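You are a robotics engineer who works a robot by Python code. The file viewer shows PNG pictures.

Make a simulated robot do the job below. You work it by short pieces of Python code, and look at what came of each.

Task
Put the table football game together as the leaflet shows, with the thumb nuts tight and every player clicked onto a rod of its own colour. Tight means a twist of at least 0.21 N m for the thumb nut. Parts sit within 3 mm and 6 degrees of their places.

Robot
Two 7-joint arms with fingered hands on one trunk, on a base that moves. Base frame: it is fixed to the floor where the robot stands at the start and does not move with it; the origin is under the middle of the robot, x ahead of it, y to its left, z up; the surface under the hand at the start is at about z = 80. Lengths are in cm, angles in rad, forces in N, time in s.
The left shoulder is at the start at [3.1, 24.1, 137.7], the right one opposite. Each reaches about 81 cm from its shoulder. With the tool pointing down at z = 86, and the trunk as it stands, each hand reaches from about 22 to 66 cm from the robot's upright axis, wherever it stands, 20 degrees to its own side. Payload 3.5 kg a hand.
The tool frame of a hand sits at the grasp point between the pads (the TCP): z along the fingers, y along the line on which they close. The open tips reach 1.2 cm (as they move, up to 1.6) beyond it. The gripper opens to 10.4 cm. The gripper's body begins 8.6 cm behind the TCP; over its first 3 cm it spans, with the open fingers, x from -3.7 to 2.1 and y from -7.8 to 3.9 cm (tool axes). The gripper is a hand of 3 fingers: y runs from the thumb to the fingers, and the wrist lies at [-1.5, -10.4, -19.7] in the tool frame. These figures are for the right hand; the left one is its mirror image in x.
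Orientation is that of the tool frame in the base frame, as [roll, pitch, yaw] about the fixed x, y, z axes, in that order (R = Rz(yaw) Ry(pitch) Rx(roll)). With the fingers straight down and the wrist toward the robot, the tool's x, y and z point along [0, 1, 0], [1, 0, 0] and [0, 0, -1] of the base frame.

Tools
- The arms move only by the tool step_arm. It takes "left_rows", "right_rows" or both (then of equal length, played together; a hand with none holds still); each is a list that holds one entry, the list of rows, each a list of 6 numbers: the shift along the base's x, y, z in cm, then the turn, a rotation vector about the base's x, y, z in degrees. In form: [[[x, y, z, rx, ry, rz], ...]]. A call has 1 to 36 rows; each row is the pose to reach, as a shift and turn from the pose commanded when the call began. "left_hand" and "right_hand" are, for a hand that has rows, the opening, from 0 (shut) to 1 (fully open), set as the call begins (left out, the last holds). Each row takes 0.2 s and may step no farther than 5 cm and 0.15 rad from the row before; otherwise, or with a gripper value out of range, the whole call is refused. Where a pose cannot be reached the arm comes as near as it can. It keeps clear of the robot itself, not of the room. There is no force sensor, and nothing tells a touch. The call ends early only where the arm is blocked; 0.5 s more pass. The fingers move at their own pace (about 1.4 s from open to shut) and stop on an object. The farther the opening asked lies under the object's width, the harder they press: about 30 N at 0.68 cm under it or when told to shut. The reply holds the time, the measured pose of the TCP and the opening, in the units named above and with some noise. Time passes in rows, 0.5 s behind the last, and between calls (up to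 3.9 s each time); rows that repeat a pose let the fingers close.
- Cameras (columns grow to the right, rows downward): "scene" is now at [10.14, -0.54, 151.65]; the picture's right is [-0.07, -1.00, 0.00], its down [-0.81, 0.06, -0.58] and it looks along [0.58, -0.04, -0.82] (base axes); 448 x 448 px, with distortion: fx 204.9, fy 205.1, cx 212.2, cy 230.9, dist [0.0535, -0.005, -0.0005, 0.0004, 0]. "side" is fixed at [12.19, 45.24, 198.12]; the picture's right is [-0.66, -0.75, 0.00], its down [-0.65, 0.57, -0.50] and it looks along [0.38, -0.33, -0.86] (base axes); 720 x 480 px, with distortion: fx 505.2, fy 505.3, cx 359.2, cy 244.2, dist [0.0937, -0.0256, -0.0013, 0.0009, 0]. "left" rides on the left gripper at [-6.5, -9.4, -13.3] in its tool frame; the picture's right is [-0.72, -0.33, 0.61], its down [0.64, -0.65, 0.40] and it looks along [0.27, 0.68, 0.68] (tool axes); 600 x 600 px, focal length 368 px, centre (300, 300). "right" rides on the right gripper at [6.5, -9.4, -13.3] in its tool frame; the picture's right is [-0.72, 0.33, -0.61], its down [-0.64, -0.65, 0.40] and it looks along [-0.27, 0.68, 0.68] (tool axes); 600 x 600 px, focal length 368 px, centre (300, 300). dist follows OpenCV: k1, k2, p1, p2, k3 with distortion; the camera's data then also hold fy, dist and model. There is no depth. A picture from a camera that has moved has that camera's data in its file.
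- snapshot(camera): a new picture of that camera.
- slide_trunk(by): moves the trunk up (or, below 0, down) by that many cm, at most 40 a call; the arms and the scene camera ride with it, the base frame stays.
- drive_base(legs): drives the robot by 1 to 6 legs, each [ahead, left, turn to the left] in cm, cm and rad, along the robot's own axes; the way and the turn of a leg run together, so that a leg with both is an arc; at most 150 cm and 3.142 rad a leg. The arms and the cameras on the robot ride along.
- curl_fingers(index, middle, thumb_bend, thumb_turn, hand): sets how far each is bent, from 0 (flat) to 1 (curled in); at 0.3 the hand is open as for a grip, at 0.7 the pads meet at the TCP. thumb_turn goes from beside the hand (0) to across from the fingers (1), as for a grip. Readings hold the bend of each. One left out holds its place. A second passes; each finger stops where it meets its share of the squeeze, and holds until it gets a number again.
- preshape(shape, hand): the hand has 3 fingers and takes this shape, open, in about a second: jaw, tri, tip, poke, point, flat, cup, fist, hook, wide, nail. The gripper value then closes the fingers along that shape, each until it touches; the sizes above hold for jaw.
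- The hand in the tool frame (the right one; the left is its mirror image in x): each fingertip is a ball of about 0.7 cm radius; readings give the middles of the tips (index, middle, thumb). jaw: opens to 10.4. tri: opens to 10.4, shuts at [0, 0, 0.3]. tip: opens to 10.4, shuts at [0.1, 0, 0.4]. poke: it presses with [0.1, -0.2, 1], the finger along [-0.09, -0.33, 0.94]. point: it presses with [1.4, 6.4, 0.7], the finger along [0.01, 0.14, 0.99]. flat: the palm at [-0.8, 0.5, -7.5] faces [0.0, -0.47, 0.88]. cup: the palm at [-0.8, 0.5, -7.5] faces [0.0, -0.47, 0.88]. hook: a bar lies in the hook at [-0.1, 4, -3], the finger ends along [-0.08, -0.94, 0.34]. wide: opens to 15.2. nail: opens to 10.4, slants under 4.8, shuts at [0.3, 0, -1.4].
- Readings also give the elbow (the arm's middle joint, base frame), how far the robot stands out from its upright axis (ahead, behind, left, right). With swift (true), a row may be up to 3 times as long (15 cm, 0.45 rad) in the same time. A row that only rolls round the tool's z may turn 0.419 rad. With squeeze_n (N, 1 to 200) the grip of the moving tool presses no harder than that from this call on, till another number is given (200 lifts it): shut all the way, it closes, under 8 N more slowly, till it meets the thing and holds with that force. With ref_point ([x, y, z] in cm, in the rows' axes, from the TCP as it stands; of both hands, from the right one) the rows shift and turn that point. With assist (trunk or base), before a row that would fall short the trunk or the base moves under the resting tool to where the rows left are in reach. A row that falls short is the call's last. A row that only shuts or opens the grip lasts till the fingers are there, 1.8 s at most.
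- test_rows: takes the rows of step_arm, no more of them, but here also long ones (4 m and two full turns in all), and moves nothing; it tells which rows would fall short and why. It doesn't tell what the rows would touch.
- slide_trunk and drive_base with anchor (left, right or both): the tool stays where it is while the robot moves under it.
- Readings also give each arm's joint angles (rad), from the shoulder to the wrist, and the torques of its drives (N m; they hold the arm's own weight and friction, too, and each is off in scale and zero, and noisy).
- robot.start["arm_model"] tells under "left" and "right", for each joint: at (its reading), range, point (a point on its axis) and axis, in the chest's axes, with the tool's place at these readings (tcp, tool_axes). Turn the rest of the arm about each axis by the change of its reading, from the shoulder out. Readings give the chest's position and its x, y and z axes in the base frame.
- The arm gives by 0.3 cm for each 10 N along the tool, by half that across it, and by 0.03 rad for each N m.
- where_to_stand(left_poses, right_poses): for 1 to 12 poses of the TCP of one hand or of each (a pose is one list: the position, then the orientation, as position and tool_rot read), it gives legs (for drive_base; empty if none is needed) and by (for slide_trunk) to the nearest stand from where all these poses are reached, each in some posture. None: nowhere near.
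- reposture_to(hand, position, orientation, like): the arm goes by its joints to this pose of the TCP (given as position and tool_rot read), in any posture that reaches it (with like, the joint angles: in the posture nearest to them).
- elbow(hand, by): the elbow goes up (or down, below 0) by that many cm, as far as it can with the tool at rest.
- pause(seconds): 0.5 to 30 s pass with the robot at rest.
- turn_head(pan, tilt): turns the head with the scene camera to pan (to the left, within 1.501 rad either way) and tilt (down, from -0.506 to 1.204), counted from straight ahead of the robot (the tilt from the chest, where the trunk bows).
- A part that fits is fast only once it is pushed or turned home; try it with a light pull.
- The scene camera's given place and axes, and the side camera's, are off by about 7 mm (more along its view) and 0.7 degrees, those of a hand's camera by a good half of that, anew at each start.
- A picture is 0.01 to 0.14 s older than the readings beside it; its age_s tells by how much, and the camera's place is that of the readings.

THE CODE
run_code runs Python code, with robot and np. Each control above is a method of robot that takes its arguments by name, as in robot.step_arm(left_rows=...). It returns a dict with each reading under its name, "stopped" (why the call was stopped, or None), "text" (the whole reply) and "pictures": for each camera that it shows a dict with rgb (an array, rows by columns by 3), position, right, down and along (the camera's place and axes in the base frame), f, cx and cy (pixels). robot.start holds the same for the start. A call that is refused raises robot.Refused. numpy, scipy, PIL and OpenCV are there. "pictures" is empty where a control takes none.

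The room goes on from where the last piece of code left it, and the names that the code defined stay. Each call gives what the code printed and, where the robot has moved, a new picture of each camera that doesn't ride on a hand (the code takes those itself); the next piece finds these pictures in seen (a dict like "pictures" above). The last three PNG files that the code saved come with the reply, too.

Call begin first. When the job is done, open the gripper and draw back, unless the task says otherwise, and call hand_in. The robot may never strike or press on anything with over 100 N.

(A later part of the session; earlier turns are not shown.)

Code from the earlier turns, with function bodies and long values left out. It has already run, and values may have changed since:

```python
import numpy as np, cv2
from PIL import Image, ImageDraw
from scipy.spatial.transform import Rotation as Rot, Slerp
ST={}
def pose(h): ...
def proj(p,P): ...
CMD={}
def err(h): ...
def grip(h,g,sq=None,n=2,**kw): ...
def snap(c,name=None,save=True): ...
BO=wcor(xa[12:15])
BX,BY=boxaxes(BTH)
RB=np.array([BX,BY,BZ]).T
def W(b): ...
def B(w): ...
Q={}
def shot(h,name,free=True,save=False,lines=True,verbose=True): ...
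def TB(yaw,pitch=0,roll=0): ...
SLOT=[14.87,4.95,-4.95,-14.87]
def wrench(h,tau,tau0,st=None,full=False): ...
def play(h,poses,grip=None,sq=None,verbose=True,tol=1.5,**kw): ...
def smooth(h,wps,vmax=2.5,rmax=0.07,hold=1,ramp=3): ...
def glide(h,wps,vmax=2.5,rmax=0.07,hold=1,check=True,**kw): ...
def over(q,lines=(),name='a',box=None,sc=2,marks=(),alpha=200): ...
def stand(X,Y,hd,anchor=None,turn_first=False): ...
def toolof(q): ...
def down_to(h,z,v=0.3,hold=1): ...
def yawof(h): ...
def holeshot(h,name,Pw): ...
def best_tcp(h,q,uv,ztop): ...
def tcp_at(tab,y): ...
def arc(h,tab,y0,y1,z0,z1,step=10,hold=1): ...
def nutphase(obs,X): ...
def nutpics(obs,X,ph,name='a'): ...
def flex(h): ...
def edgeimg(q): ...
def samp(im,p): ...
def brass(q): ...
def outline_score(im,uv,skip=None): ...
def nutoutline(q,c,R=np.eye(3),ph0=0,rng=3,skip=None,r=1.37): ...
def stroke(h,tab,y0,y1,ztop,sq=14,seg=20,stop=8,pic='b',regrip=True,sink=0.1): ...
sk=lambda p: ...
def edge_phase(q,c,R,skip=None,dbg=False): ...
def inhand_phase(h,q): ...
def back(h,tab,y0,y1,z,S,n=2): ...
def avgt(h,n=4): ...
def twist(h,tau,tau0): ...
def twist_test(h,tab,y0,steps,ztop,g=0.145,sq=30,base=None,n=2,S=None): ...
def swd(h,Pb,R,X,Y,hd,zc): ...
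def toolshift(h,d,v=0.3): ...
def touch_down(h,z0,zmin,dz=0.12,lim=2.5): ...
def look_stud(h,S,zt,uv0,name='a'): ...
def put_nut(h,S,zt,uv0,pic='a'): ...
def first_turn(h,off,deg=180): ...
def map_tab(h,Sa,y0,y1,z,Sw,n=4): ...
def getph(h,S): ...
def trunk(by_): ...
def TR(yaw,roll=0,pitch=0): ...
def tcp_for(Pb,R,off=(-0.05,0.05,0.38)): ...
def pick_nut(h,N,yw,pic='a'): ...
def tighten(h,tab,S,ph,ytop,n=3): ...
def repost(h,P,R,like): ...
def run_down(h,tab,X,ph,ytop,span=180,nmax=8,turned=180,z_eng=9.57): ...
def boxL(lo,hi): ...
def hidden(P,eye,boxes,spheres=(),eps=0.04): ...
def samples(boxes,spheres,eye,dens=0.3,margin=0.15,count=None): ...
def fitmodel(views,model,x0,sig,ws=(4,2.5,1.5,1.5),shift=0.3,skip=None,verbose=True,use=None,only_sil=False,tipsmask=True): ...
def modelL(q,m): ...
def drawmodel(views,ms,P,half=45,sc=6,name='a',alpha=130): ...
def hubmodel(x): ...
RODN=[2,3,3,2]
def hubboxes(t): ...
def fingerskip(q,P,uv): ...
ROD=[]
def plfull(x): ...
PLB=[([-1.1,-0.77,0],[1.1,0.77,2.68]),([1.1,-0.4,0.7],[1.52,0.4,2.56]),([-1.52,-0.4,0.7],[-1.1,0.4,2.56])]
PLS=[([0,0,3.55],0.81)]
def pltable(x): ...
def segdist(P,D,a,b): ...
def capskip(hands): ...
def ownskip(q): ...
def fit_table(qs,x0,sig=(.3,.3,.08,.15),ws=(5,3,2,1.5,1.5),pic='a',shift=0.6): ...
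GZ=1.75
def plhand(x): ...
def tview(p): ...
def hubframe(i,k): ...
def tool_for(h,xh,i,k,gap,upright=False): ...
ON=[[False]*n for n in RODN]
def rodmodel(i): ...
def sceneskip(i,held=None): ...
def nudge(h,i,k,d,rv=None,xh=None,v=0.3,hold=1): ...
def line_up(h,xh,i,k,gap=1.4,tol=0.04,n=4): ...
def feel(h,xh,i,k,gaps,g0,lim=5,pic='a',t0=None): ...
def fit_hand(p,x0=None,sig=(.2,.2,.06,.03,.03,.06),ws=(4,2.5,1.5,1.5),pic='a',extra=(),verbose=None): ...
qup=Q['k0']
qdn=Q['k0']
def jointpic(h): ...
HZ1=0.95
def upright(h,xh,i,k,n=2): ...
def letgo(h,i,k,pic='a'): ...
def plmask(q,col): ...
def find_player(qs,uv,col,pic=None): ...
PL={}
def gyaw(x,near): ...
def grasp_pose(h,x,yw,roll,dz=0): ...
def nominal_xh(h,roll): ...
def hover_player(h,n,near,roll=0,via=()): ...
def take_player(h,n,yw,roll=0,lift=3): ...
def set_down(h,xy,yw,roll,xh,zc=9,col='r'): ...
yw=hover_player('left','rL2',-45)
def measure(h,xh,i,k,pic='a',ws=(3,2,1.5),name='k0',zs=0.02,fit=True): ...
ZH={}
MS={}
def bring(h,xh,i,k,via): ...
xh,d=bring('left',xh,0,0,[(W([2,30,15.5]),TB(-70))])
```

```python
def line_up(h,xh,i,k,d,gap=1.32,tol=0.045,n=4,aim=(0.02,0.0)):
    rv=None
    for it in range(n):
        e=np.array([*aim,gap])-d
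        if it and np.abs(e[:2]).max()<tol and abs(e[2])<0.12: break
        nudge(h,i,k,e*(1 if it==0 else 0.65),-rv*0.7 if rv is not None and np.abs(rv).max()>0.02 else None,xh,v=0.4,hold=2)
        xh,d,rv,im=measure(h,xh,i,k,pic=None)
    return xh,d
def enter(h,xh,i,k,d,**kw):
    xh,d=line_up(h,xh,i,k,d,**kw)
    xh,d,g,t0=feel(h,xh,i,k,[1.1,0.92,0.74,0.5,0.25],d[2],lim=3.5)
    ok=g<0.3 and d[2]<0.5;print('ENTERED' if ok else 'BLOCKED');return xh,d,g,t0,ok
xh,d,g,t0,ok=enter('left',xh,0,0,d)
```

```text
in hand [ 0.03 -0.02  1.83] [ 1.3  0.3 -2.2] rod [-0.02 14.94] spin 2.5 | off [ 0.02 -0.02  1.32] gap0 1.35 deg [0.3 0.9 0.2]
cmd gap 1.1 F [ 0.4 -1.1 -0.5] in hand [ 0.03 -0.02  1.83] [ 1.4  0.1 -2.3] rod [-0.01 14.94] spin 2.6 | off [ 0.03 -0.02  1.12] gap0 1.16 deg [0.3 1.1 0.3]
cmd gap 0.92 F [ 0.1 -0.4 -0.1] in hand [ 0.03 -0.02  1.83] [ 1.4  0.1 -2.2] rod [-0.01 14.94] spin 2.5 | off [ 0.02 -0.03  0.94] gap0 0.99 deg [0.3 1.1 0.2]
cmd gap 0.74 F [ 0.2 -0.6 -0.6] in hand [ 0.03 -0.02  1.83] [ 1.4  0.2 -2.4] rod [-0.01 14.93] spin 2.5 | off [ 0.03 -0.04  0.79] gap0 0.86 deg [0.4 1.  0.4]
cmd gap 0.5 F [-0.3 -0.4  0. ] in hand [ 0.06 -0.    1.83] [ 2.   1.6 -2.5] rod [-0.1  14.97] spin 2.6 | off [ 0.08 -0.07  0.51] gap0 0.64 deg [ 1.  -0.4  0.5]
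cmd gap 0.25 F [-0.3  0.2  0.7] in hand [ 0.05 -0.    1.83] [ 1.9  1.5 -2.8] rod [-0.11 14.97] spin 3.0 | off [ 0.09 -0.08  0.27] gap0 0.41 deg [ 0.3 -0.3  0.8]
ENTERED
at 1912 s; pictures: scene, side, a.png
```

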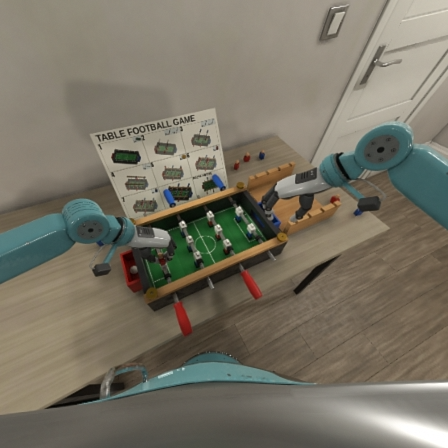

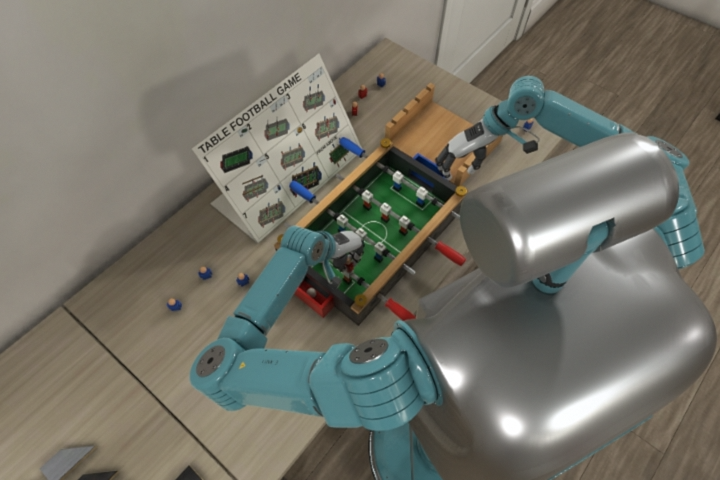

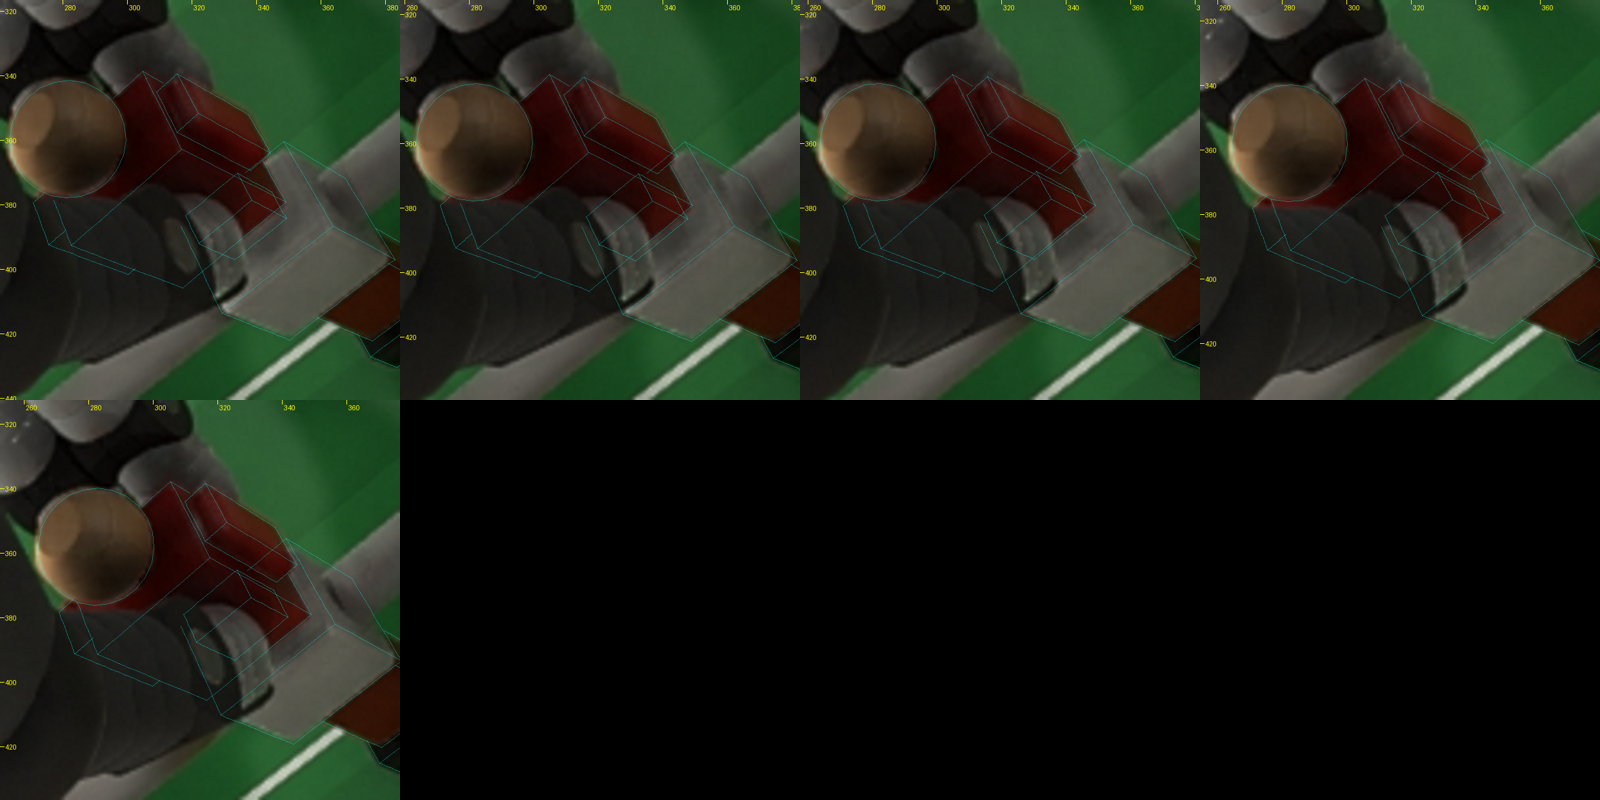

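```python
def click(h,xh,i,k,g,t0,pic='a'):
    grip(h,0.04,sq=28,n=3,verbose=False);log=[];ims=[]
    for gp in (0.0,-0.25,-0.5,-0.7,-0.85,-1.0,-1.15,-1.3):
        nudge(h,i,k,[0,0,gp-g],v=0.15);g=gp;f=wrench(h,ST[h+'_joint torques'],t0)@RB;log.append((gp,f.round(0).tolist()))
        if f[2]<-15 and gp<=-0.7: break
    print('press',log);ims.append(jointpic(h));nudge(h,i,k,[0,0,-0.1-g],v=0.25);g=-0.1
    xh,d,rv,im=measure(h,xh,i,k,pic=None);ims.append(jointpic(h));log=[]
    for gp in (0.35,0.6,0.75,0.9,1.05):
        nudge(h,i,k,[0,0,gp-g],v=0.2);g=gp;f=wrench(h,avgt(h,2)[0],t0)@RB;log.append((gp,f.round(1).tolist()))
        if f[2]>4.5 and gp>0.5: break
    ims.append(jointpic(h));print('pull',log,'HOLDS' if f[2]>4.5 else 'NOT SURE')
    nudge(h,i,k,[0,0,-0.02-g],v=0.2);g=-0.02;ims.append(jointpic(h))
    I=Image.new('RGB',(400*len(ims),400));[I.paste(m,(400*j,0)) for j,m in enumerate(ims)];I.save(pic+'.png');return xh,f[2]>4.5
def upright(h,xh,i,k,n=2):
    for it in range(n+1):
        xh,d,rv,im=measure(h,xh,i,k,pic=None,ws=(4,3,2,1.5));X,Y,Z,a,sp=ROD[i];a=0.5*(a+MS['tilt'])
        if (abs(a)<np.radians(1.2) and abs(X)<0.1) or it==n: break
        Rm=Rot.from_rotvec(-a*0.9*BX).as_matrix();piv=W([X,SLOT[i],5.6]);P,R=CMD[h];dx=X*0.7 if abs(X)>0.07 else 0
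        play(h,smooth(h,[(piv+Rm@(P-piv)-BX*dx,Rm@R)],0.3,0.03,2),verbose=False);ROD[i][3]=a*0.1;ROD[i][0]-=dx
    return xh
xh,ok=click('left',xh,0,0,g,t0)
```

```text
press [(0.0, [-0.0, -0.0, 1.0]), (-0.25, [-0.0, -0.0, -1.0]), (-0.5, [1.0, -2.0, -6.0]), (-0.7, [2.0, 0.0, -8.0]), (-0.85, [2.0, 1.0, -11.0]), (-1.0, [1.0, -1.0, -15.0]), (-1.15, [1.0, -1.0, -14.0]), (-1.3, [2.0, -1.0, -18.0])]
in hand [ 0.07 -0.    1.82] [ 3.3  1.7 -2.8] rod [-0.01 14.97] spin 3.8 | off [ 0.06 -0.03 -0.08] gap0 -0.01 deg [ 0.9 -0.5  0.9]
pull [(0.35, [0.1, 0.4, 2.4]), (0.6, [-0.5, 0.4, 0.6]), (0.75, [0.0, -0.1, -0.1]), (0.9, [-0.2, -0.3, 0.4]), (1.05, [0.3, -0.3, -0.0])] NOT SURE
at 1936 s; pictures: scene, side, a.png
```

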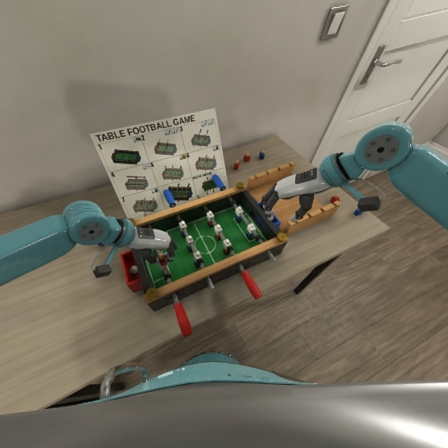

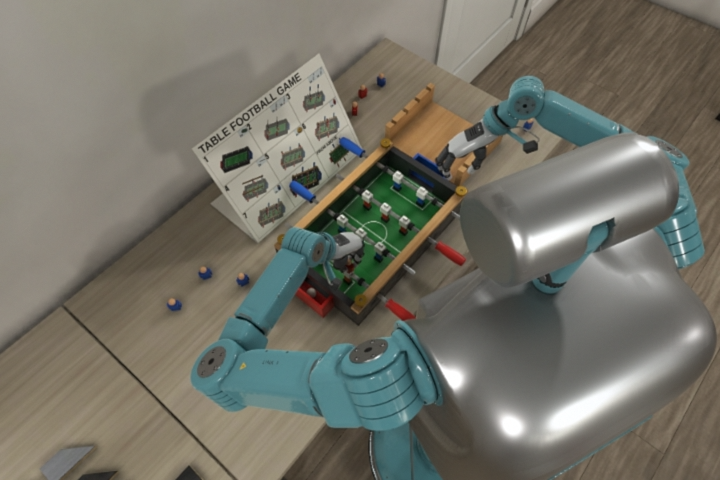

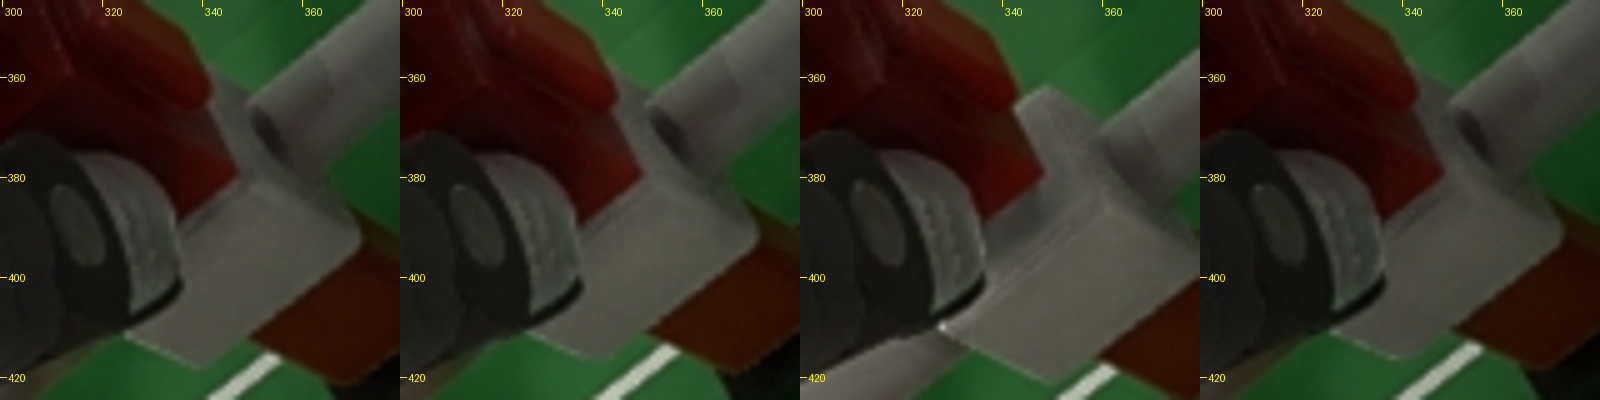

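```python
def jointgap(q,xh,g0=0.05,pic=None):
    """gap between hub and player, seen by the holding hand's camera"""
    h=q['cam'];t=tview(q);Rh,c=plhand(xh)[:2]
    def m(v):
        R=Rot.from_rotvec(v[3:6]).as_matrix()@Rh;o=np.array([0,0,-HZ1-v[6]]);return R,c+v[:3],PLB+[(o+np.array(lo),o+np.array(hi)) for lo,hi in hubboxes(0)[:1]+hubboxes(0)[2:3]],PLS
    cs=capskip([(np.zeros(3),np.eye(3),q['state'][h+'_fingertips'])])
    def sk(q_,P,uv): return cs(q_,P,uv)|hidden((P-c)@Rh+[0,0,HZ1+g0],Rh.T@(t['position']-c)+[0,0,HZ1+g0],[([-12,-.45,-.45],[12,.45,.45])],eps=0)
    v,sd,sh=fitmodel([t],m,[0,0,0,0,0,0,g0],[.1,.1,.04,.03,.03,.04,.2],ws=(3,2,1.5,1.5),shift=0.15,skip=sk,verbose=False)
    if pic: return v[6],drawmodel([t],[m(v)],c,half=50,sc=8,name=None,alpha=70)
    return v[6]
x1=np.r_[0.04,-0.25,1.68,np.radians([2.6,1.9,-1.1])]
a,i1=jointgap(qdn,x1,pic=1);print(a,jointgap(qup,x1))
qn=snap('left',save=False);b,i2=jointgap(qn,xh,pic=1);print(b)
I=Image.new('RGB',(1600,800));I.paste(i1,(0,0));I.paste(i2,(800,0));I.save('a.png')
```

```text
0.06785882892154511 0.05506251793403523
0.2637586659679018
at 1936 s; pictures: a.png
```

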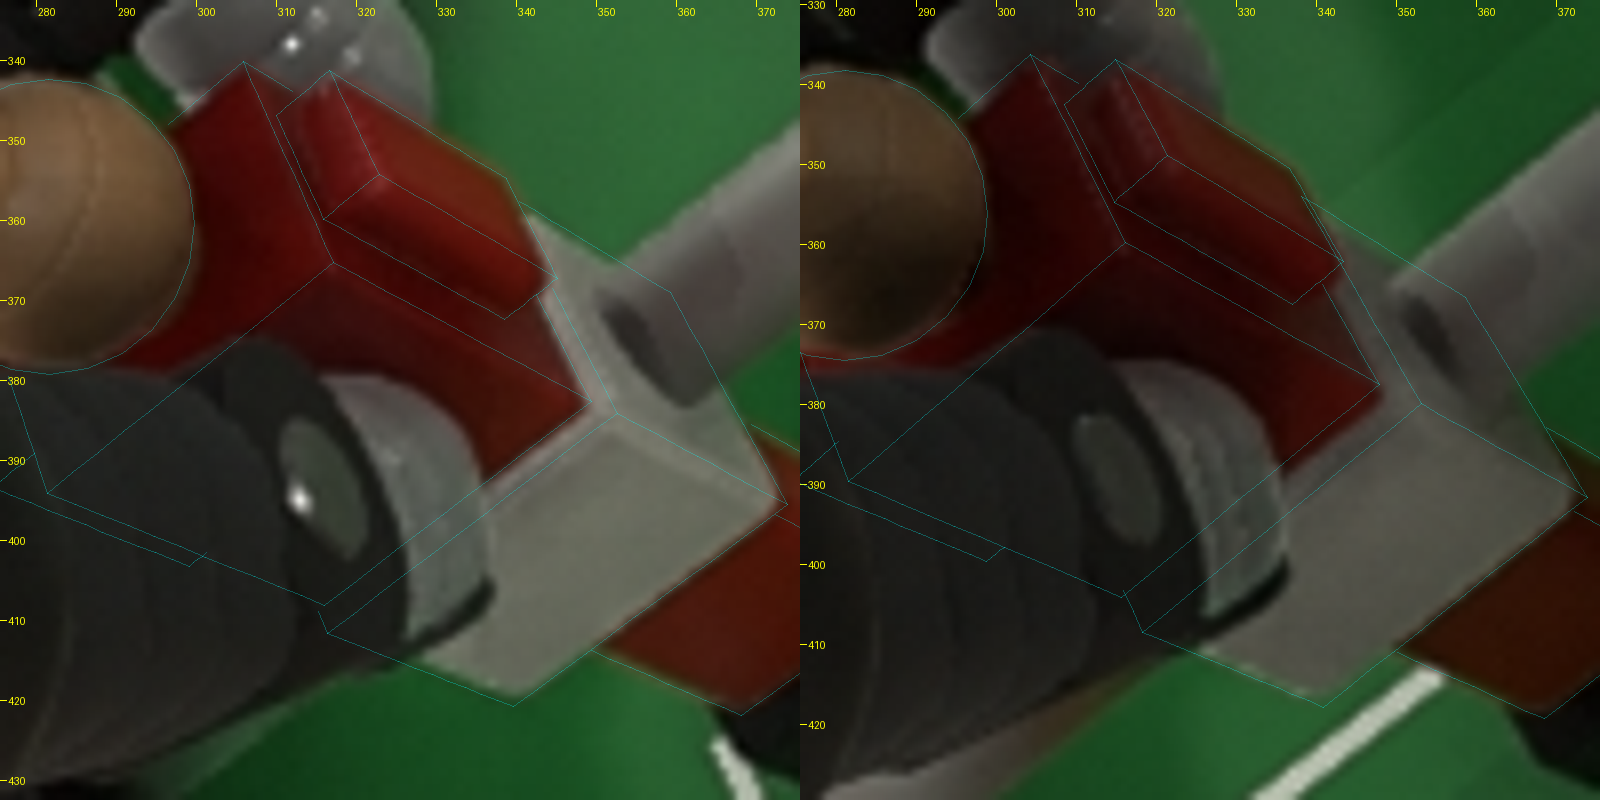

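```python
def press(h,xh,i,k,g,t0,gaps,fmax=30):
    for gp in gaps:
        nudge(h,i,k,[0,0,gp-g],v=0.15);g=gp;f=wrench(h,ST[h+'_joint torques'],t0)@RB;q=snap(h,save=False);xh=fit_hand(q,xh,sig=(.1,.1,.04,.03,.03,.04),ws=(2.5,1.5,1.5),pic=None);jg=jointgap(q,xh,0.1)
        print(gp,'F',f.round(0),'gap %.2f'%jg)
        if f[2]<-fmax: break
    return xh,g
grip('left',0.02,sq=38,n=3,verbose=False);g=-0.02
xh,g=press('left',xh,0,0,g,t0,[-0.3,-0.6,-0.9,-1.2,-1.4,-1.6,-1.8,-2.0],fmax=27)
jointpic('left').save('a.png')
```

```text
in hand [-0.07 -0.02  1.8 ] [ 3.7  0.7 -2.3] -0.3 F [ 1.  1. -2.] gap -0.02
in hand [-0.04 -0.02  1.77] [ 4.2  1.1 -2. ] -0.6 F [ 3.  0. -8.] gap 0.07
in hand [-0.03 -0.02  1.73] [ 5.   1.3 -2. ] -0.9 F [  3.  -1. -13.] gap 0.11
in hand [-0.12  0.13  1.72] [ 2.9 -0.5 -0.8] -1.2 F [  3.  -2. -19.] gap 0.18
in hand [-0.14  0.22  1.7 ] [ 4.1 -0.9  1.1] -1.4 F [  3.  -1. -21.] gap 0.07
in hand [-0.14  0.24  1.67] [ 6.2 -1.2  2.2] -1.6 F [  3.  -1. -23.] gap 0.11
in hand [-0.14  0.29  1.64] [ 6.1 -1.2  3.4] -1.8 F [  1.  -0. -23.] gap 0.02
STOPPED None err [ 0.103 -0.406  1.591] [-0.752 -0.408  0.214] q [0.794, 0.766, -1.138, 1.847, 1.173, -0.93, -0.333]
Traceback (most recent call last):
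  File "code224", line 8, in <module>
    xh,g=press('left',xh,0,0,g,t0,[-0.3,-0.6,-0.9,-1.2,-1.4,-1.6,-1.8,-2.0],fmax=27)
         ~~~~~^^^^^^^^^^^^^^^^^^^^^^^^^^^^^^^^^^^^^^^^^^^^^^^^^^^^^^^^^^^^^^^^^^^^^^
  File "code224", line 3, in press
    nudge(h,i,k,[0,0,gp-g],v=0.15);g=gp;f=wrench(h,ST[h+'_joint torques'],t0)@RB;q=snap(h,save=False);xh=fit_hand(q,xh,sig=(.1,.1,.04,.03,.03,.04),ws=(2.5,1.5,1.5),pic=None);jg=jointgap(q,xh,0.1)
    ~~~~~^^^^^^^^^^^^^^^^^^^^^^^^^
  File "code201", line 6, in nudge
    return play(h,smooth(h,[(P+Rr@np.array(d,float),R)],v,0.05,hold),verbose=False)
  File "code40", line 17, in play
    print('STOPPED',r['stopped'],'err',*e,'q',ST[h+'_joint angles']); sync(h); raise Short(h)
                                                                               ^^^^^^^^^^^^^^
Short: left
at 1946 s; pictures: scene, side
```

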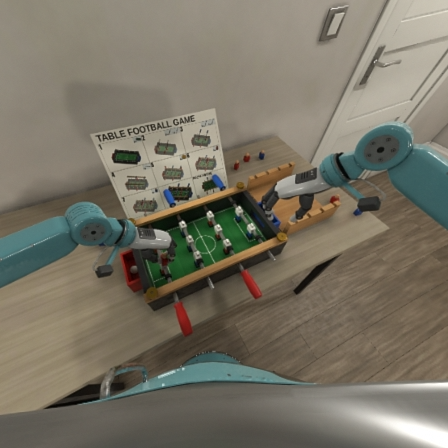

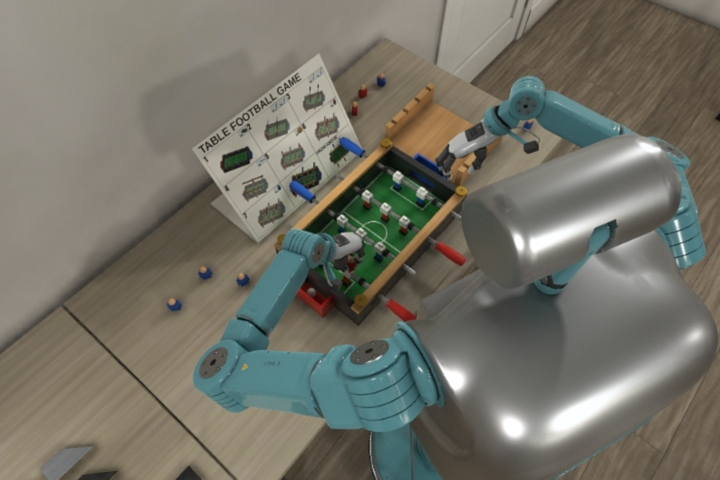

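```python
Pm,Rm_=pose('left');print(B(Pm),B(CMD['left'][0]))
CMD['left']=(Pm-np.array([0.103,-0.406,1.591]),Rot.from_rotvec(-np.radians([-0.752,-0.408,0.214])).as_matrix()@Rm_);print(err('left'),(RB.T@CMD['left'][1]).round(3),(RB.T@qn['cmd']['left'][1]).round(3),B(CMD['left'][0]),B(qn['cmd']['left'][0]))
print((wrench('left',ST['left_joint torques'],t0)@RB).round(1),ST['left_fingertips'])
a=over(snap('left',save=False),[],None,box=(250,315,390,435),sc=6)
CMD['left']=(CMD['left'][0],qn['cmd']['left'][1])
Rr,o=hubframe(0,0);P,R=CMD['left'];play('left',smooth('left',[(P+Rr[:,2]*1.6,R)],0.3,0.05,1),tol=3);g=-0.4
print((wrench('left',ST['left_joint torques'],t0)@RB).round(1),ST['left_fingertips'])
b=over(snap('left',save=False),[],None,box=(250,315,390,435),sc=6)
I=Image.new('RGB',(1680,720));I.paste(a,(0,0));I.paste(b,(840,0));I.save('a.png')
```

```text
[-3.952 14.562  8.014] [-3.952 14.562  8.014]
(array([ 0.103, -0.406,  1.591]), array([-0.752, -0.408,  0.214])) [[ 0.999 -0.034 -0.021]
 [-0.033 -0.999  0.026]
 [-0.022 -0.025 -0.999]] [[ 0.999 -0.034 -0.021]
 [-0.033 -0.999  0.026]
 [-0.022 -0.025 -0.999]] [-3.999 14.978  6.423] [-4.    14.846  8.399]
[  1.7  -3.  -29.2] [[-1.0, 1.4, 0.41], [1.34, 1.06, 0.31], [-0.18, -0.96, 0.13]]
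left B [-4.1  14.78  8.15] err [-0.1  -0.09  0.13] [-0.2  0.   0.3] w 1.02 q [ 0.8   0.77 -1.14  1.86  1.17 -0.95 -0.32] t 1948.3
[-0.8  0.6 -2.1] [[-1.13, 1.46, 0.46], [1.2, 1.21, 0.46], [-0.18, -0.96, 0.13]]
at 1948 s; pictures: scene, side, a.png
```

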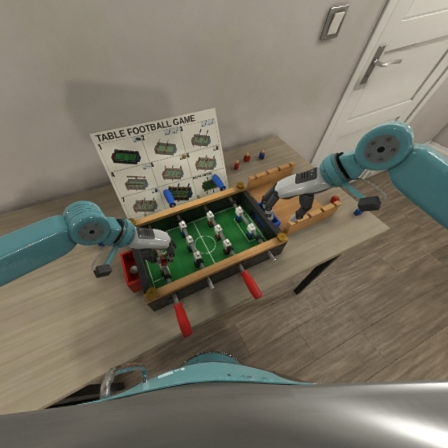

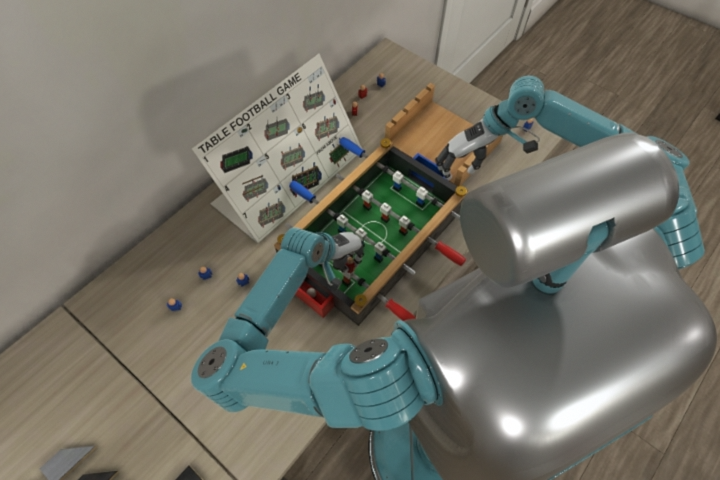

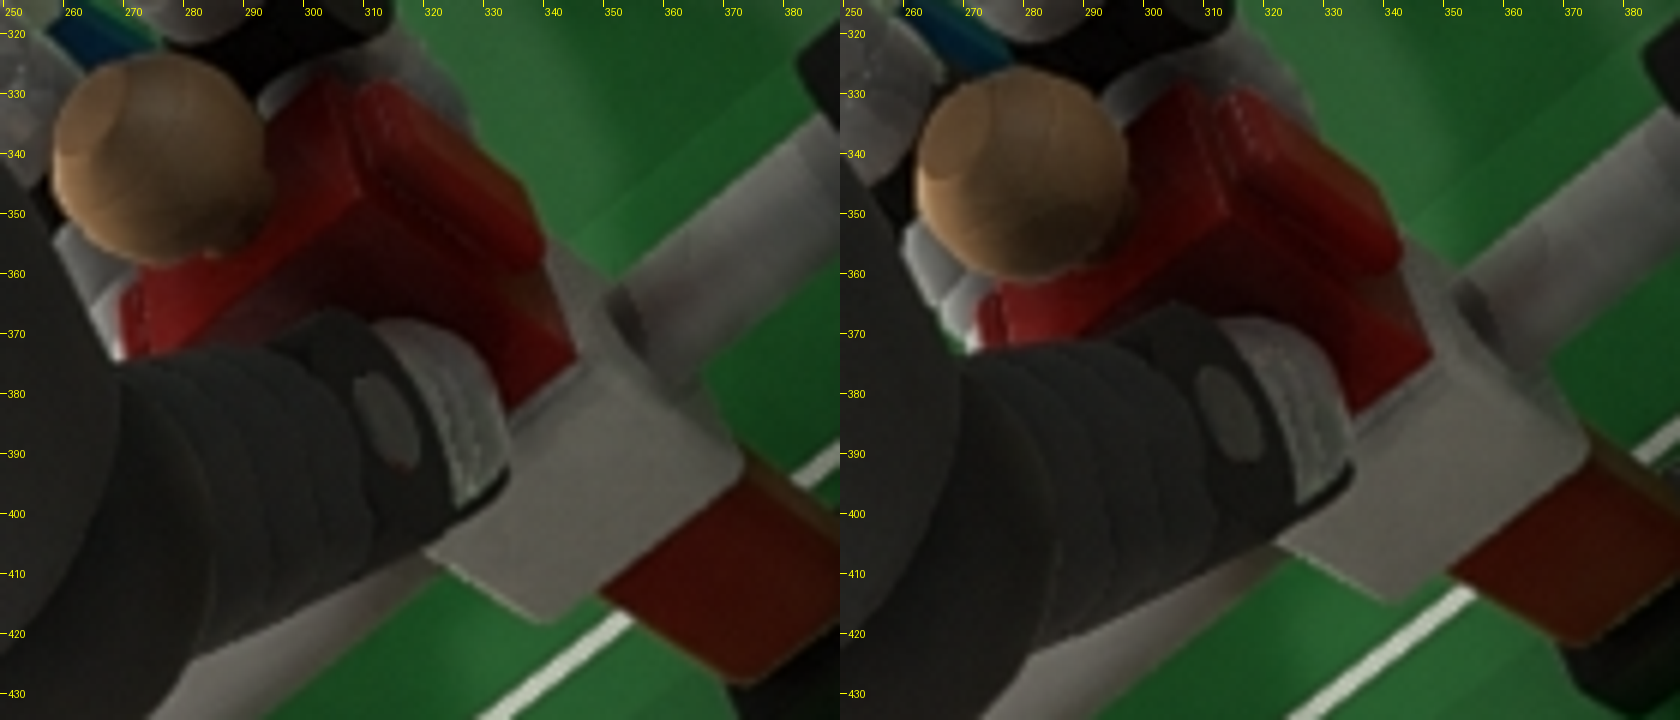

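```python
grip('left',0.34,sq=18,n=6)
ON[0][0]=True
down_to('left',12.0,0.8,hold=2);qa=shot('left','k1',verbose=False)
def rodscan(qs,i,rng=np.arange(-20,21,4),pic='a',k=0):
    best=None
    for a in np.radians(rng):
        x0=ROD[i].copy();x0[3]=a;x0[1]=SLOT[i];x0[2]=5.6;ROD[i]=x0;R,c,bx,sp=rodmodel(i)(x0);s=0;n=0
        for q in qs:
            eye=R.T@(q['position']-c);E=samples(bx,sp,eye,count=[[3,3,4]]*len(bx));ok=(E[:,6]==1)&~hidden(E[:,:3],eye,bx,sp);P=c+E[:,:3]@R.T;uv=proj(q,P)
            ok&=(uv.min(1)>5)&(uv.max(1)<594)&~sceneskip(i)(q,P,uv);im=cv2.GaussianBlur(np.sqrt(q['rgb'].astype('f4')),(0,0),1.3)
            t=proj(q,P[ok]+0.05*E[ok,3:6]@R.T)-uv[ok];t/=np.linalg.norm(t,axis=1)[:,None];nn=np.c_[-t[:,1],t[:,0]]
            s+=np.linalg.norm(samp(im,uv[ok]+nn)-samp(im,uv[ok]-nn),axis=1).sum();n+=ok.sum()
        if best is None or s/n>best[0]: best=(s/n,x0)
    ROD[i]=best[1];x,sd,sh=fitmodel(qs,rodmodel(i),best[1],[.15,.05,.02,.06,.01],ws=(3,2,1.5),shift=0.2,skip=sceneskip(i),verbose=False);ROD[i]=x
    print('rod',i,x.round(2),'spin %.1f'%np.degrees(x[3]))
    if pic: drawmodel(qs,[rodmodel(i)(x)],hubframe(i,k)[1],half=70,sc=7,name=pic,alpha=80)
rodscan([qa],0)
```

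```text
left B [-4.05 14.84  7.94] err [-0.05 -0.03 -0.08] [-0.   0.   0.2] w 3.64 q [ 0.8   0.77 -1.14  1.86  1.17 -0.95 -0.32] t 1950.7
rod 0 [-0.14 14.98  5.6   0.25  4.03] spin 14.3
at 1953 s; pictures: scene, side, a.png
```

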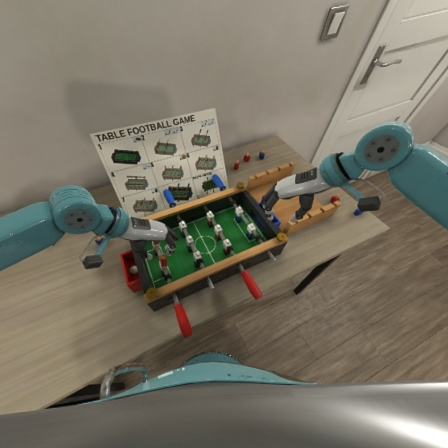

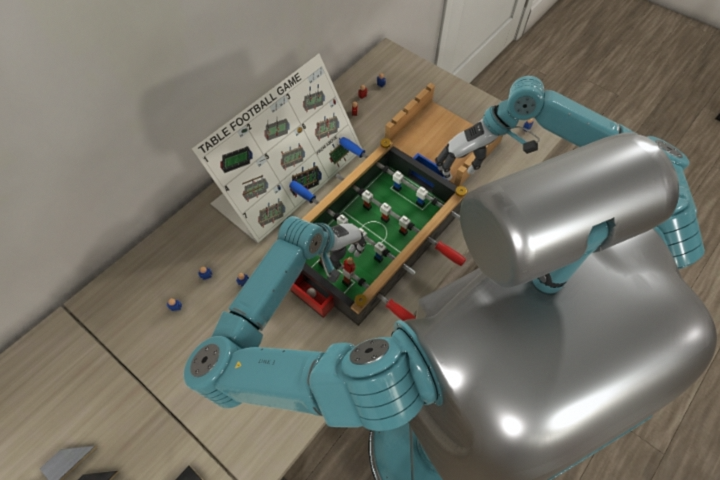

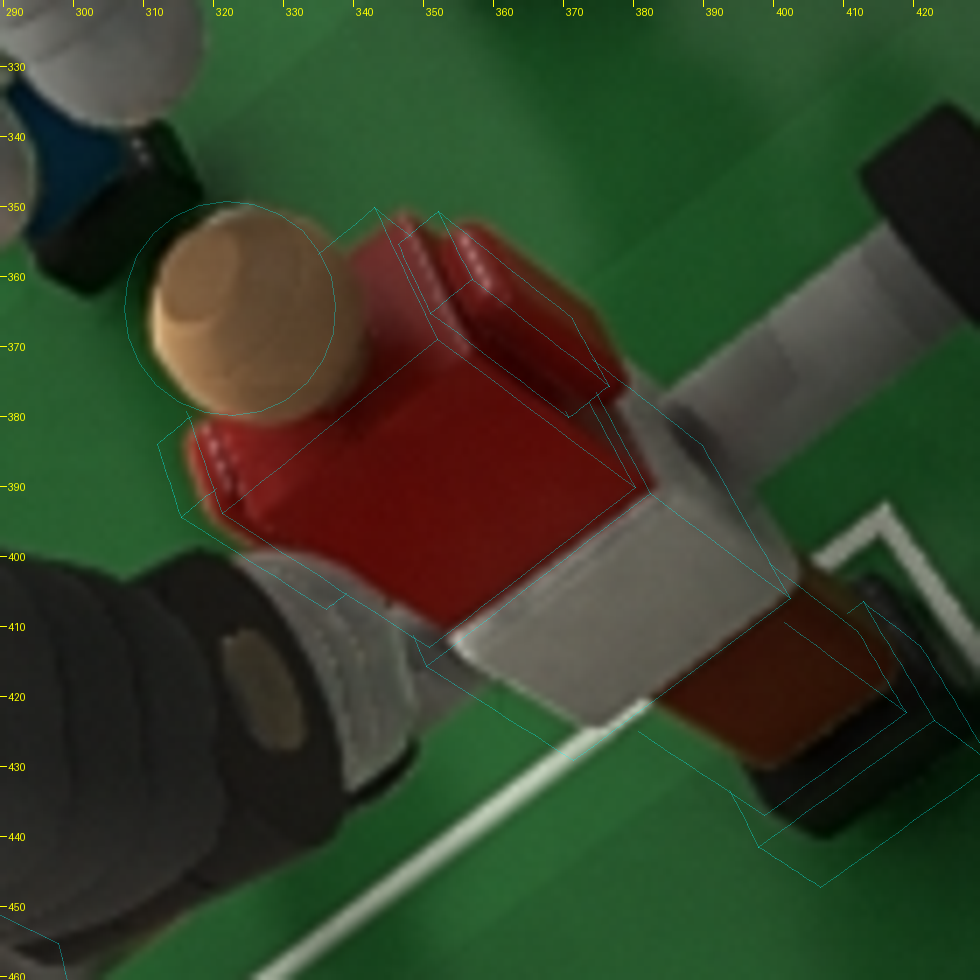

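```python
def rodscan(qs,i,rng=np.arange(-21,22,3),xs=np.arange(-0.6,0.61,0.15),pic='a',k=0):
    best=None;ims=[cv2.GaussianBlur(np.sqrt(q['rgb'].astype('f4')),(0,0),1.3) for q in qs];X0=ROD[i][0]
    for a in np.radians(rng):
        x0=ROD[i].copy();x0[0]=X0;x0[3]=a;x0[1]=0.5*(SLOT[i]+x0[1]);x0[2]=5.6;ROD[i]=x0;R,c,bx,sp=rodmodel(i)(x0);s=np.zeros(len(xs));n=0
        for q,im in zip(qs,ims):
            eye=R.T@(q['position']-c);E=samples(bx,sp,eye,count=[[3,3,4]]*len(bx));ok=(E[:,6]==1)&~hidden(E[:,:3],eye,bx,sp);P=c+E[:,:3]@R.T;uv=proj(q,P)
            ok&=(uv.min(1)>25)&(uv.max(1)<574)&~sceneskip(i)(q,P,uv)
            if not ok.any(): continue
            t=proj(q,P[ok]+0.05*E[ok,3:6]@R.T)-uv[ok];t/=np.linalg.norm(t,axis=1)[:,None];nn=np.c_[-t[:,1],t[:,0]];n+=ok.sum()
            for j,dx in enumerate(xs): u=proj(q,P[ok]+BX*dx);s[j]+=np.linalg.norm(samp(im,u+nn)-samp(im,u-nn),axis=1).sum()
        j=s.argmax()
        if best is None or s[j]/n>best[0]: best=(s[j]/n,x0+[xs[j],0,0,0,0])
    ROD[i]=best[1];x,sd,sh=fitmodel(qs,rodmodel(i),best[1],[.15,.05,.02,.06,.01],ws=(3,2,1.5),shift=0.2,skip=sceneskip(i),verbose=False);ROD[i]=x
    print('rod',i,x.round(2),'spin %.1f'%np.degrees(x[3]))
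    if pic: drawmodel(qs,[rodmodel(i)(x)],hubframe(i,k)[1],half=70,sc=7,name=pic,alpha=80)
def gaps(qs,i):
    ks=[k for k in range(RODN[i]) if ON[i][k]]
    def m(v):
        X,Y,Z,a,sp=v[:5];ts=[-sp,sp] if RODN[i]==2 else [-sp,0,sp];bx=sum([hubboxes(t) for t in ts],[]);S_=[]
        for j,k in enumerate(ks):
            o=np.array([ts[k],0,HZ1+v[5+j]]);bx+=[(o+lo,o+hi) for lo,hi in PLB];S_+=[(o+c,r) for c,r in PLS]
        return RB@Rot.from_rotvec([a,0,0]).as_matrix(),W([X,Y,Z]),bx,S_
    v,sd,sh=fitmodel(qs,m,np.r_[ROD[i],np.full(len(ks),0.05)],[.15,.05,.03,.06,.03]+[0.2]*len(ks),ws=(3,2,1.5,1.5),shift=0.3,skip=sceneskip(i),verbose=False)
    print('rod',i,v[:5].round(2),'spin %.1f'%np.degrees(v[3]),'gaps',dict(zip(ks,v[5:].round(2))),'sd',sd[5:].round(2));return v
rodscan([qa],0);gaps([qa],0);gaps([qa],0)
```

```text
rod 0 [-0.35 14.94  5.59  0.18  4.03] spin 10.2
rod 0 [-0.38 14.96  5.56  0.17  4.  ] spin 9.9 gaps {0: np.float64(0.07), 1: np.float64(0.15)} sd [0.03 0.03]
rod 0 [-0.38 14.96  5.56  0.17  4.  ] spin 9.9 gaps {0: np.float64(0.07), 1: np.float64(0.15)} sd [0.03 0.03]
at 1953 s; pictures: a.png
```

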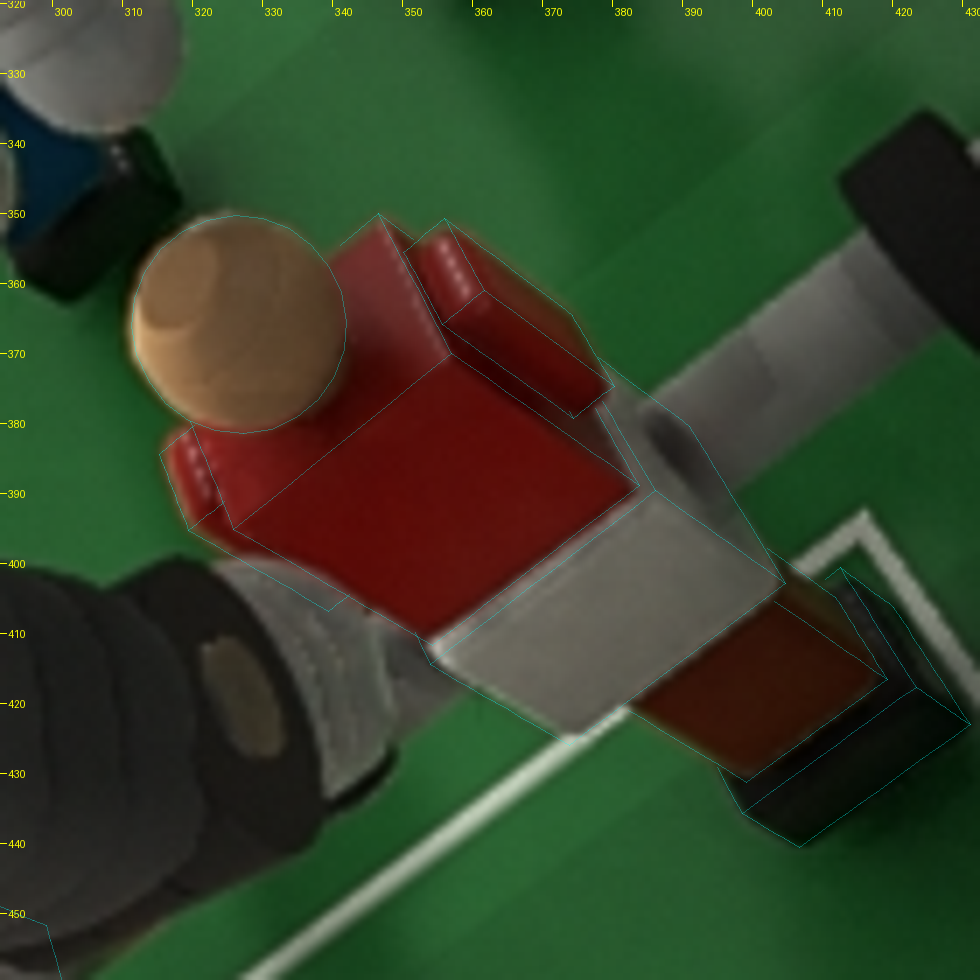

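```python
def regrip(h,i,k):
    x0=np.array([0,-0.08,GZ,0,0,0]);ON[i][k]=False
    P,R=tool_for(h,x0,i,k,0.07);Rr,o=hubframe(i,k);grip(h,0.3,n=2,verbose=False)
    glide(h,[(P+Rr[:,2]*3.8,R),(P,R)],vmax=0.9,rmax=0.06,hold=2)
    xh=fit_hand(snap(h,save=False),x0,sig=(.2,.2,.04,.03,.03,.03),pic=None);d=np.r_[xh[:2]-x0[:2],0];print('off',d.round(2))
    if np.abs(d).max()>0.08: toolshift(h,d*0.8)
    grip(h,0.095,sq=6,n=8,verbose=False);grip(h,0.06,sq=18,n=4,verbose=False);print(ST[h+'_fingertips'])
    xh=fit_hand(snap(h,save=False),np.r_[x0[:2],xh[2],0,0,0],pic='b');ZH[h]=xh[2];return xh
def pull(h,xh,i,k,pic='a'):
    t0=avgt(h,3)[0];ims=[jointpic(h)];g=0;log=[]
    for gp in (0.35,0.6,0.75,0.9,1.05):
        nudge(h,i,k,[0,0,gp-g],v=0.2);g=gp;f=wrench(h,avgt(h,2)[0],t0)@RB;jg=jointgap(snap(h,save=False),xh,0.1);log.append((gp,round(float(f[2]),1),round(float(jg),2)));ims.append(jointpic(h))
        if f[2]>4.5 and gp>0.5: break
    print('pull',log);nudge(h,i,k,[0,0,-g],v=0.2)
    I=Image.new('RGB',(320*len(ims),320));[I.paste(m.resize((320,320)),(320*j,0)) for j,m in enumerate(ims)];I.save(pic+'.png');return f[2]>4.5
xh=regrip('left',0,0)
xh=upright('left',xh,0,0,n=3)
ok=pull('left',xh,0,0)
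```

```text
left B [-4.51 14.24  8.26] err [-0.13 -0.13 -0.04] [-0.1 -0.1 -0.1] w 2.94 q [ 0.87  0.68 -1.19  1.86  1.05 -1.13 -0.16] t 1957.1
in hand [ 0.13 -0.18  1.73] [0.2 0.7 0.5] off [ 0.13 -0.1   0.  ]
[[-0.93, 1.17, 0.36], [0.92, 1.3, 0.34], [-0.09, -1.43, 0.28]]
in hand [ 0.11 -0.06  1.73] [ 0.6  1.  -0.7]
in hand [ 0.11 -0.07  1.73] [ 0.8  1.  -1.1] rod [-0.29 15.  ] spin 10.5 | off [0.03 0.03 0.  ] gap0 -0.01 deg [ 0.4 -0.9  0.9]
in hand [ 0.11 -0.06  1.72] [ 0.9  1.4 -0.9] rod [ 0.03 14.9 ] spin 1.3 | off [-0.04  0.1   0.08] gap0 -0.06 deg [ 0.5 -1.3  0.7]
in hand [ 0.11 -0.05  1.72] [ 0.4  1.1 -0.9] rod [-0.07 14.93] spin -0.5 | off [0.03 0.06 0.03] gap0 -0.01 deg [ 0.2 -1.2  0.6]
pull [(0.35, 1.1, 0.08), (0.6, 4.4, 0.11), (0.75, -0.7, -0.15), (0.9, -0.3, -0.14), (1.05, -1.2, -0.16)]
at 1979 s; pictures: scene, side, b.png, a.png
```

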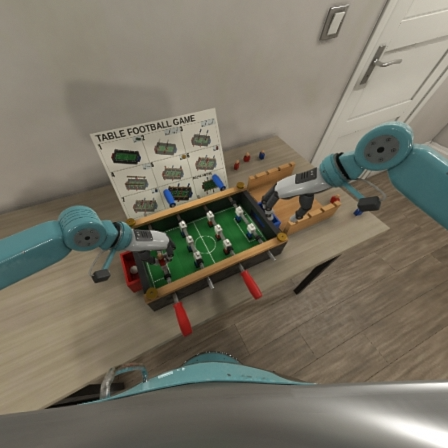

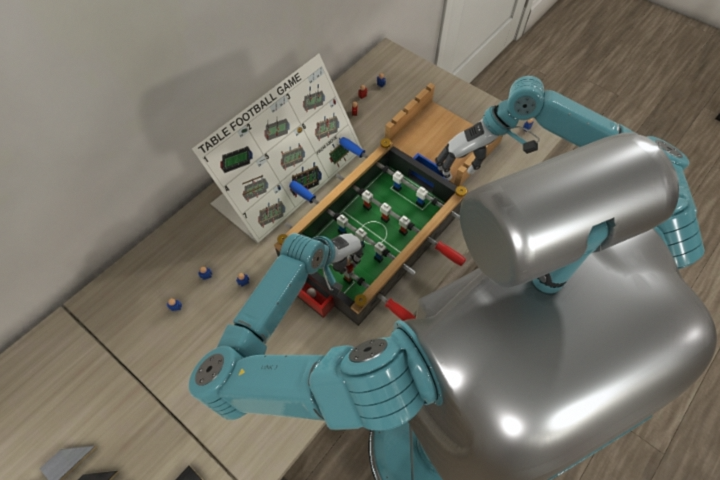

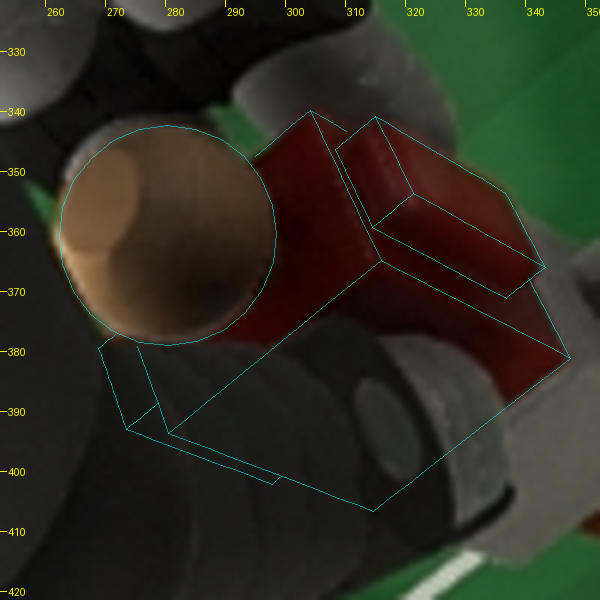

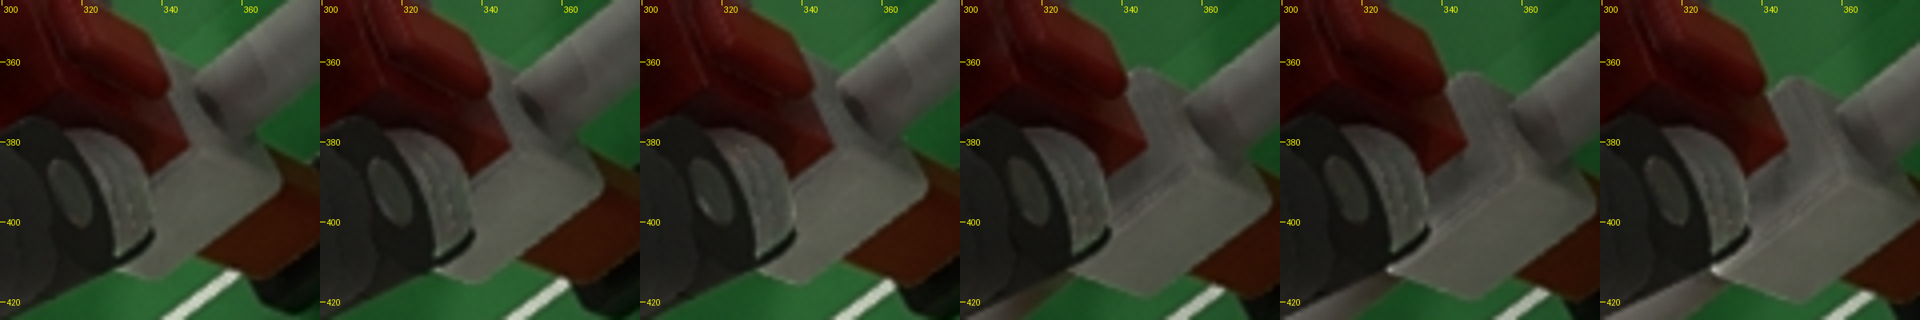

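```python
def click(h,xh,i,k,g,t0,pic='a',fmax=14):
    grip(h,0.05,sq=22,n=3,verbose=False);log=[];ims=[];Rr,o=hubframe(i,k)
    q=shot(h,'k2',verbose=False);ref=Rr.T@toolof(q)[0];comp=np.zeros(2)
    while True:
        gp=g-0.2;nudge(h,i,k,[*comp,gp-g],v=0.15);g=gp;f=wrench(h,ST[h+'_joint torques'],t0)@RB
        p=Rr.T@toolof(shot(h,'k2',verbose=False))[0];e=p-ref;log.append((round(g,2),round(float(f[2]),1),e.round(2).tolist()))
        comp=-np.clip(e[:2]*0.7,-0.1,0.1)*(np.abs(e[:2])>0.04);MS['comp']=MS.get('comp',0)+comp if len(log)>1 else comp
        over_=(B(ST[h+'_position'])[2]-B(CMD[h][0])[2])
        if (f[2]<-fmax and over_>0.55) or over_>1.05 or g<-1.6: break
    MS['comp']=MS['comp']-comp;print('press',log);ims.append(jointpic(h))
    back_=Rr.T@(toolof(Q['k2'])[0]-CMD[h][0])
    nudge(h,i,k,[-MS['comp'][0],-MS['comp'][1],back_[2]+0.1],v=0.25,hold=2)
    z0=B(toolof(shot(h,'k2',verbose=False))[0])[2];ims.append(jointpic(h));j0=jointgap(Q['k2'],xh,0.1);t1=avgt(h,2)[0]
    nudge(h,i,k,[0,0,0.3],v=0.15,hold=2);z1=B(toolof(shot(h,'k2',verbose=False))[0])[2];ims.append(jointpic(h));j1=jointgap(Q['k2'],xh,0.1)
    print('lift %.2f'%(z1-z0),'gap %.2f -> %.2f'%(j0,j1),'F',(wrench(h,avgt(h,2)[0],t0)@RB).round(1))
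    nudge(h,i,k,[0,0,-0.33],v=0.15,hold=2);ims.append(jointpic(h))
    I=Image.new('RGB',(400*len(ims),400));[I.paste(m,(400*j,0)) for j,m in enumerate(ims)];I.save(pic+'.png');return xh
xh,d,rv,im=measure('left',xh,0,0,pic=None)
t0=avgt('left',2)[0]
xh=click('left',xh,0,0,0.0,t0)
```

```text
in hand [ 0.12 -0.04  1.72] [ 2.3  0.5 -1.1] rod [-0.12 14.95] spin 0.2 | off [ 0.1  -0.01  0.07] gap0 0.15 deg [ 1.1 -0.3  0.8]
press [(-0.2, -2.7, [0.02, -0.04, -0.17]), (-0.4, -3.8, [0.03, -0.01, -0.19]), (-0.6, -8.1, [0.04, -0.05, -0.22]), (-0.8, -12.8, [0.04, -0.05, -0.27]), (-1.0, -16.2, [0.05, -0.07, -0.29])]
lift 0.17 gap 0.10 -> 0.11 F [-0.1 -0.   1.4]
at 1993 s; pictures: scene, side, a.png
```

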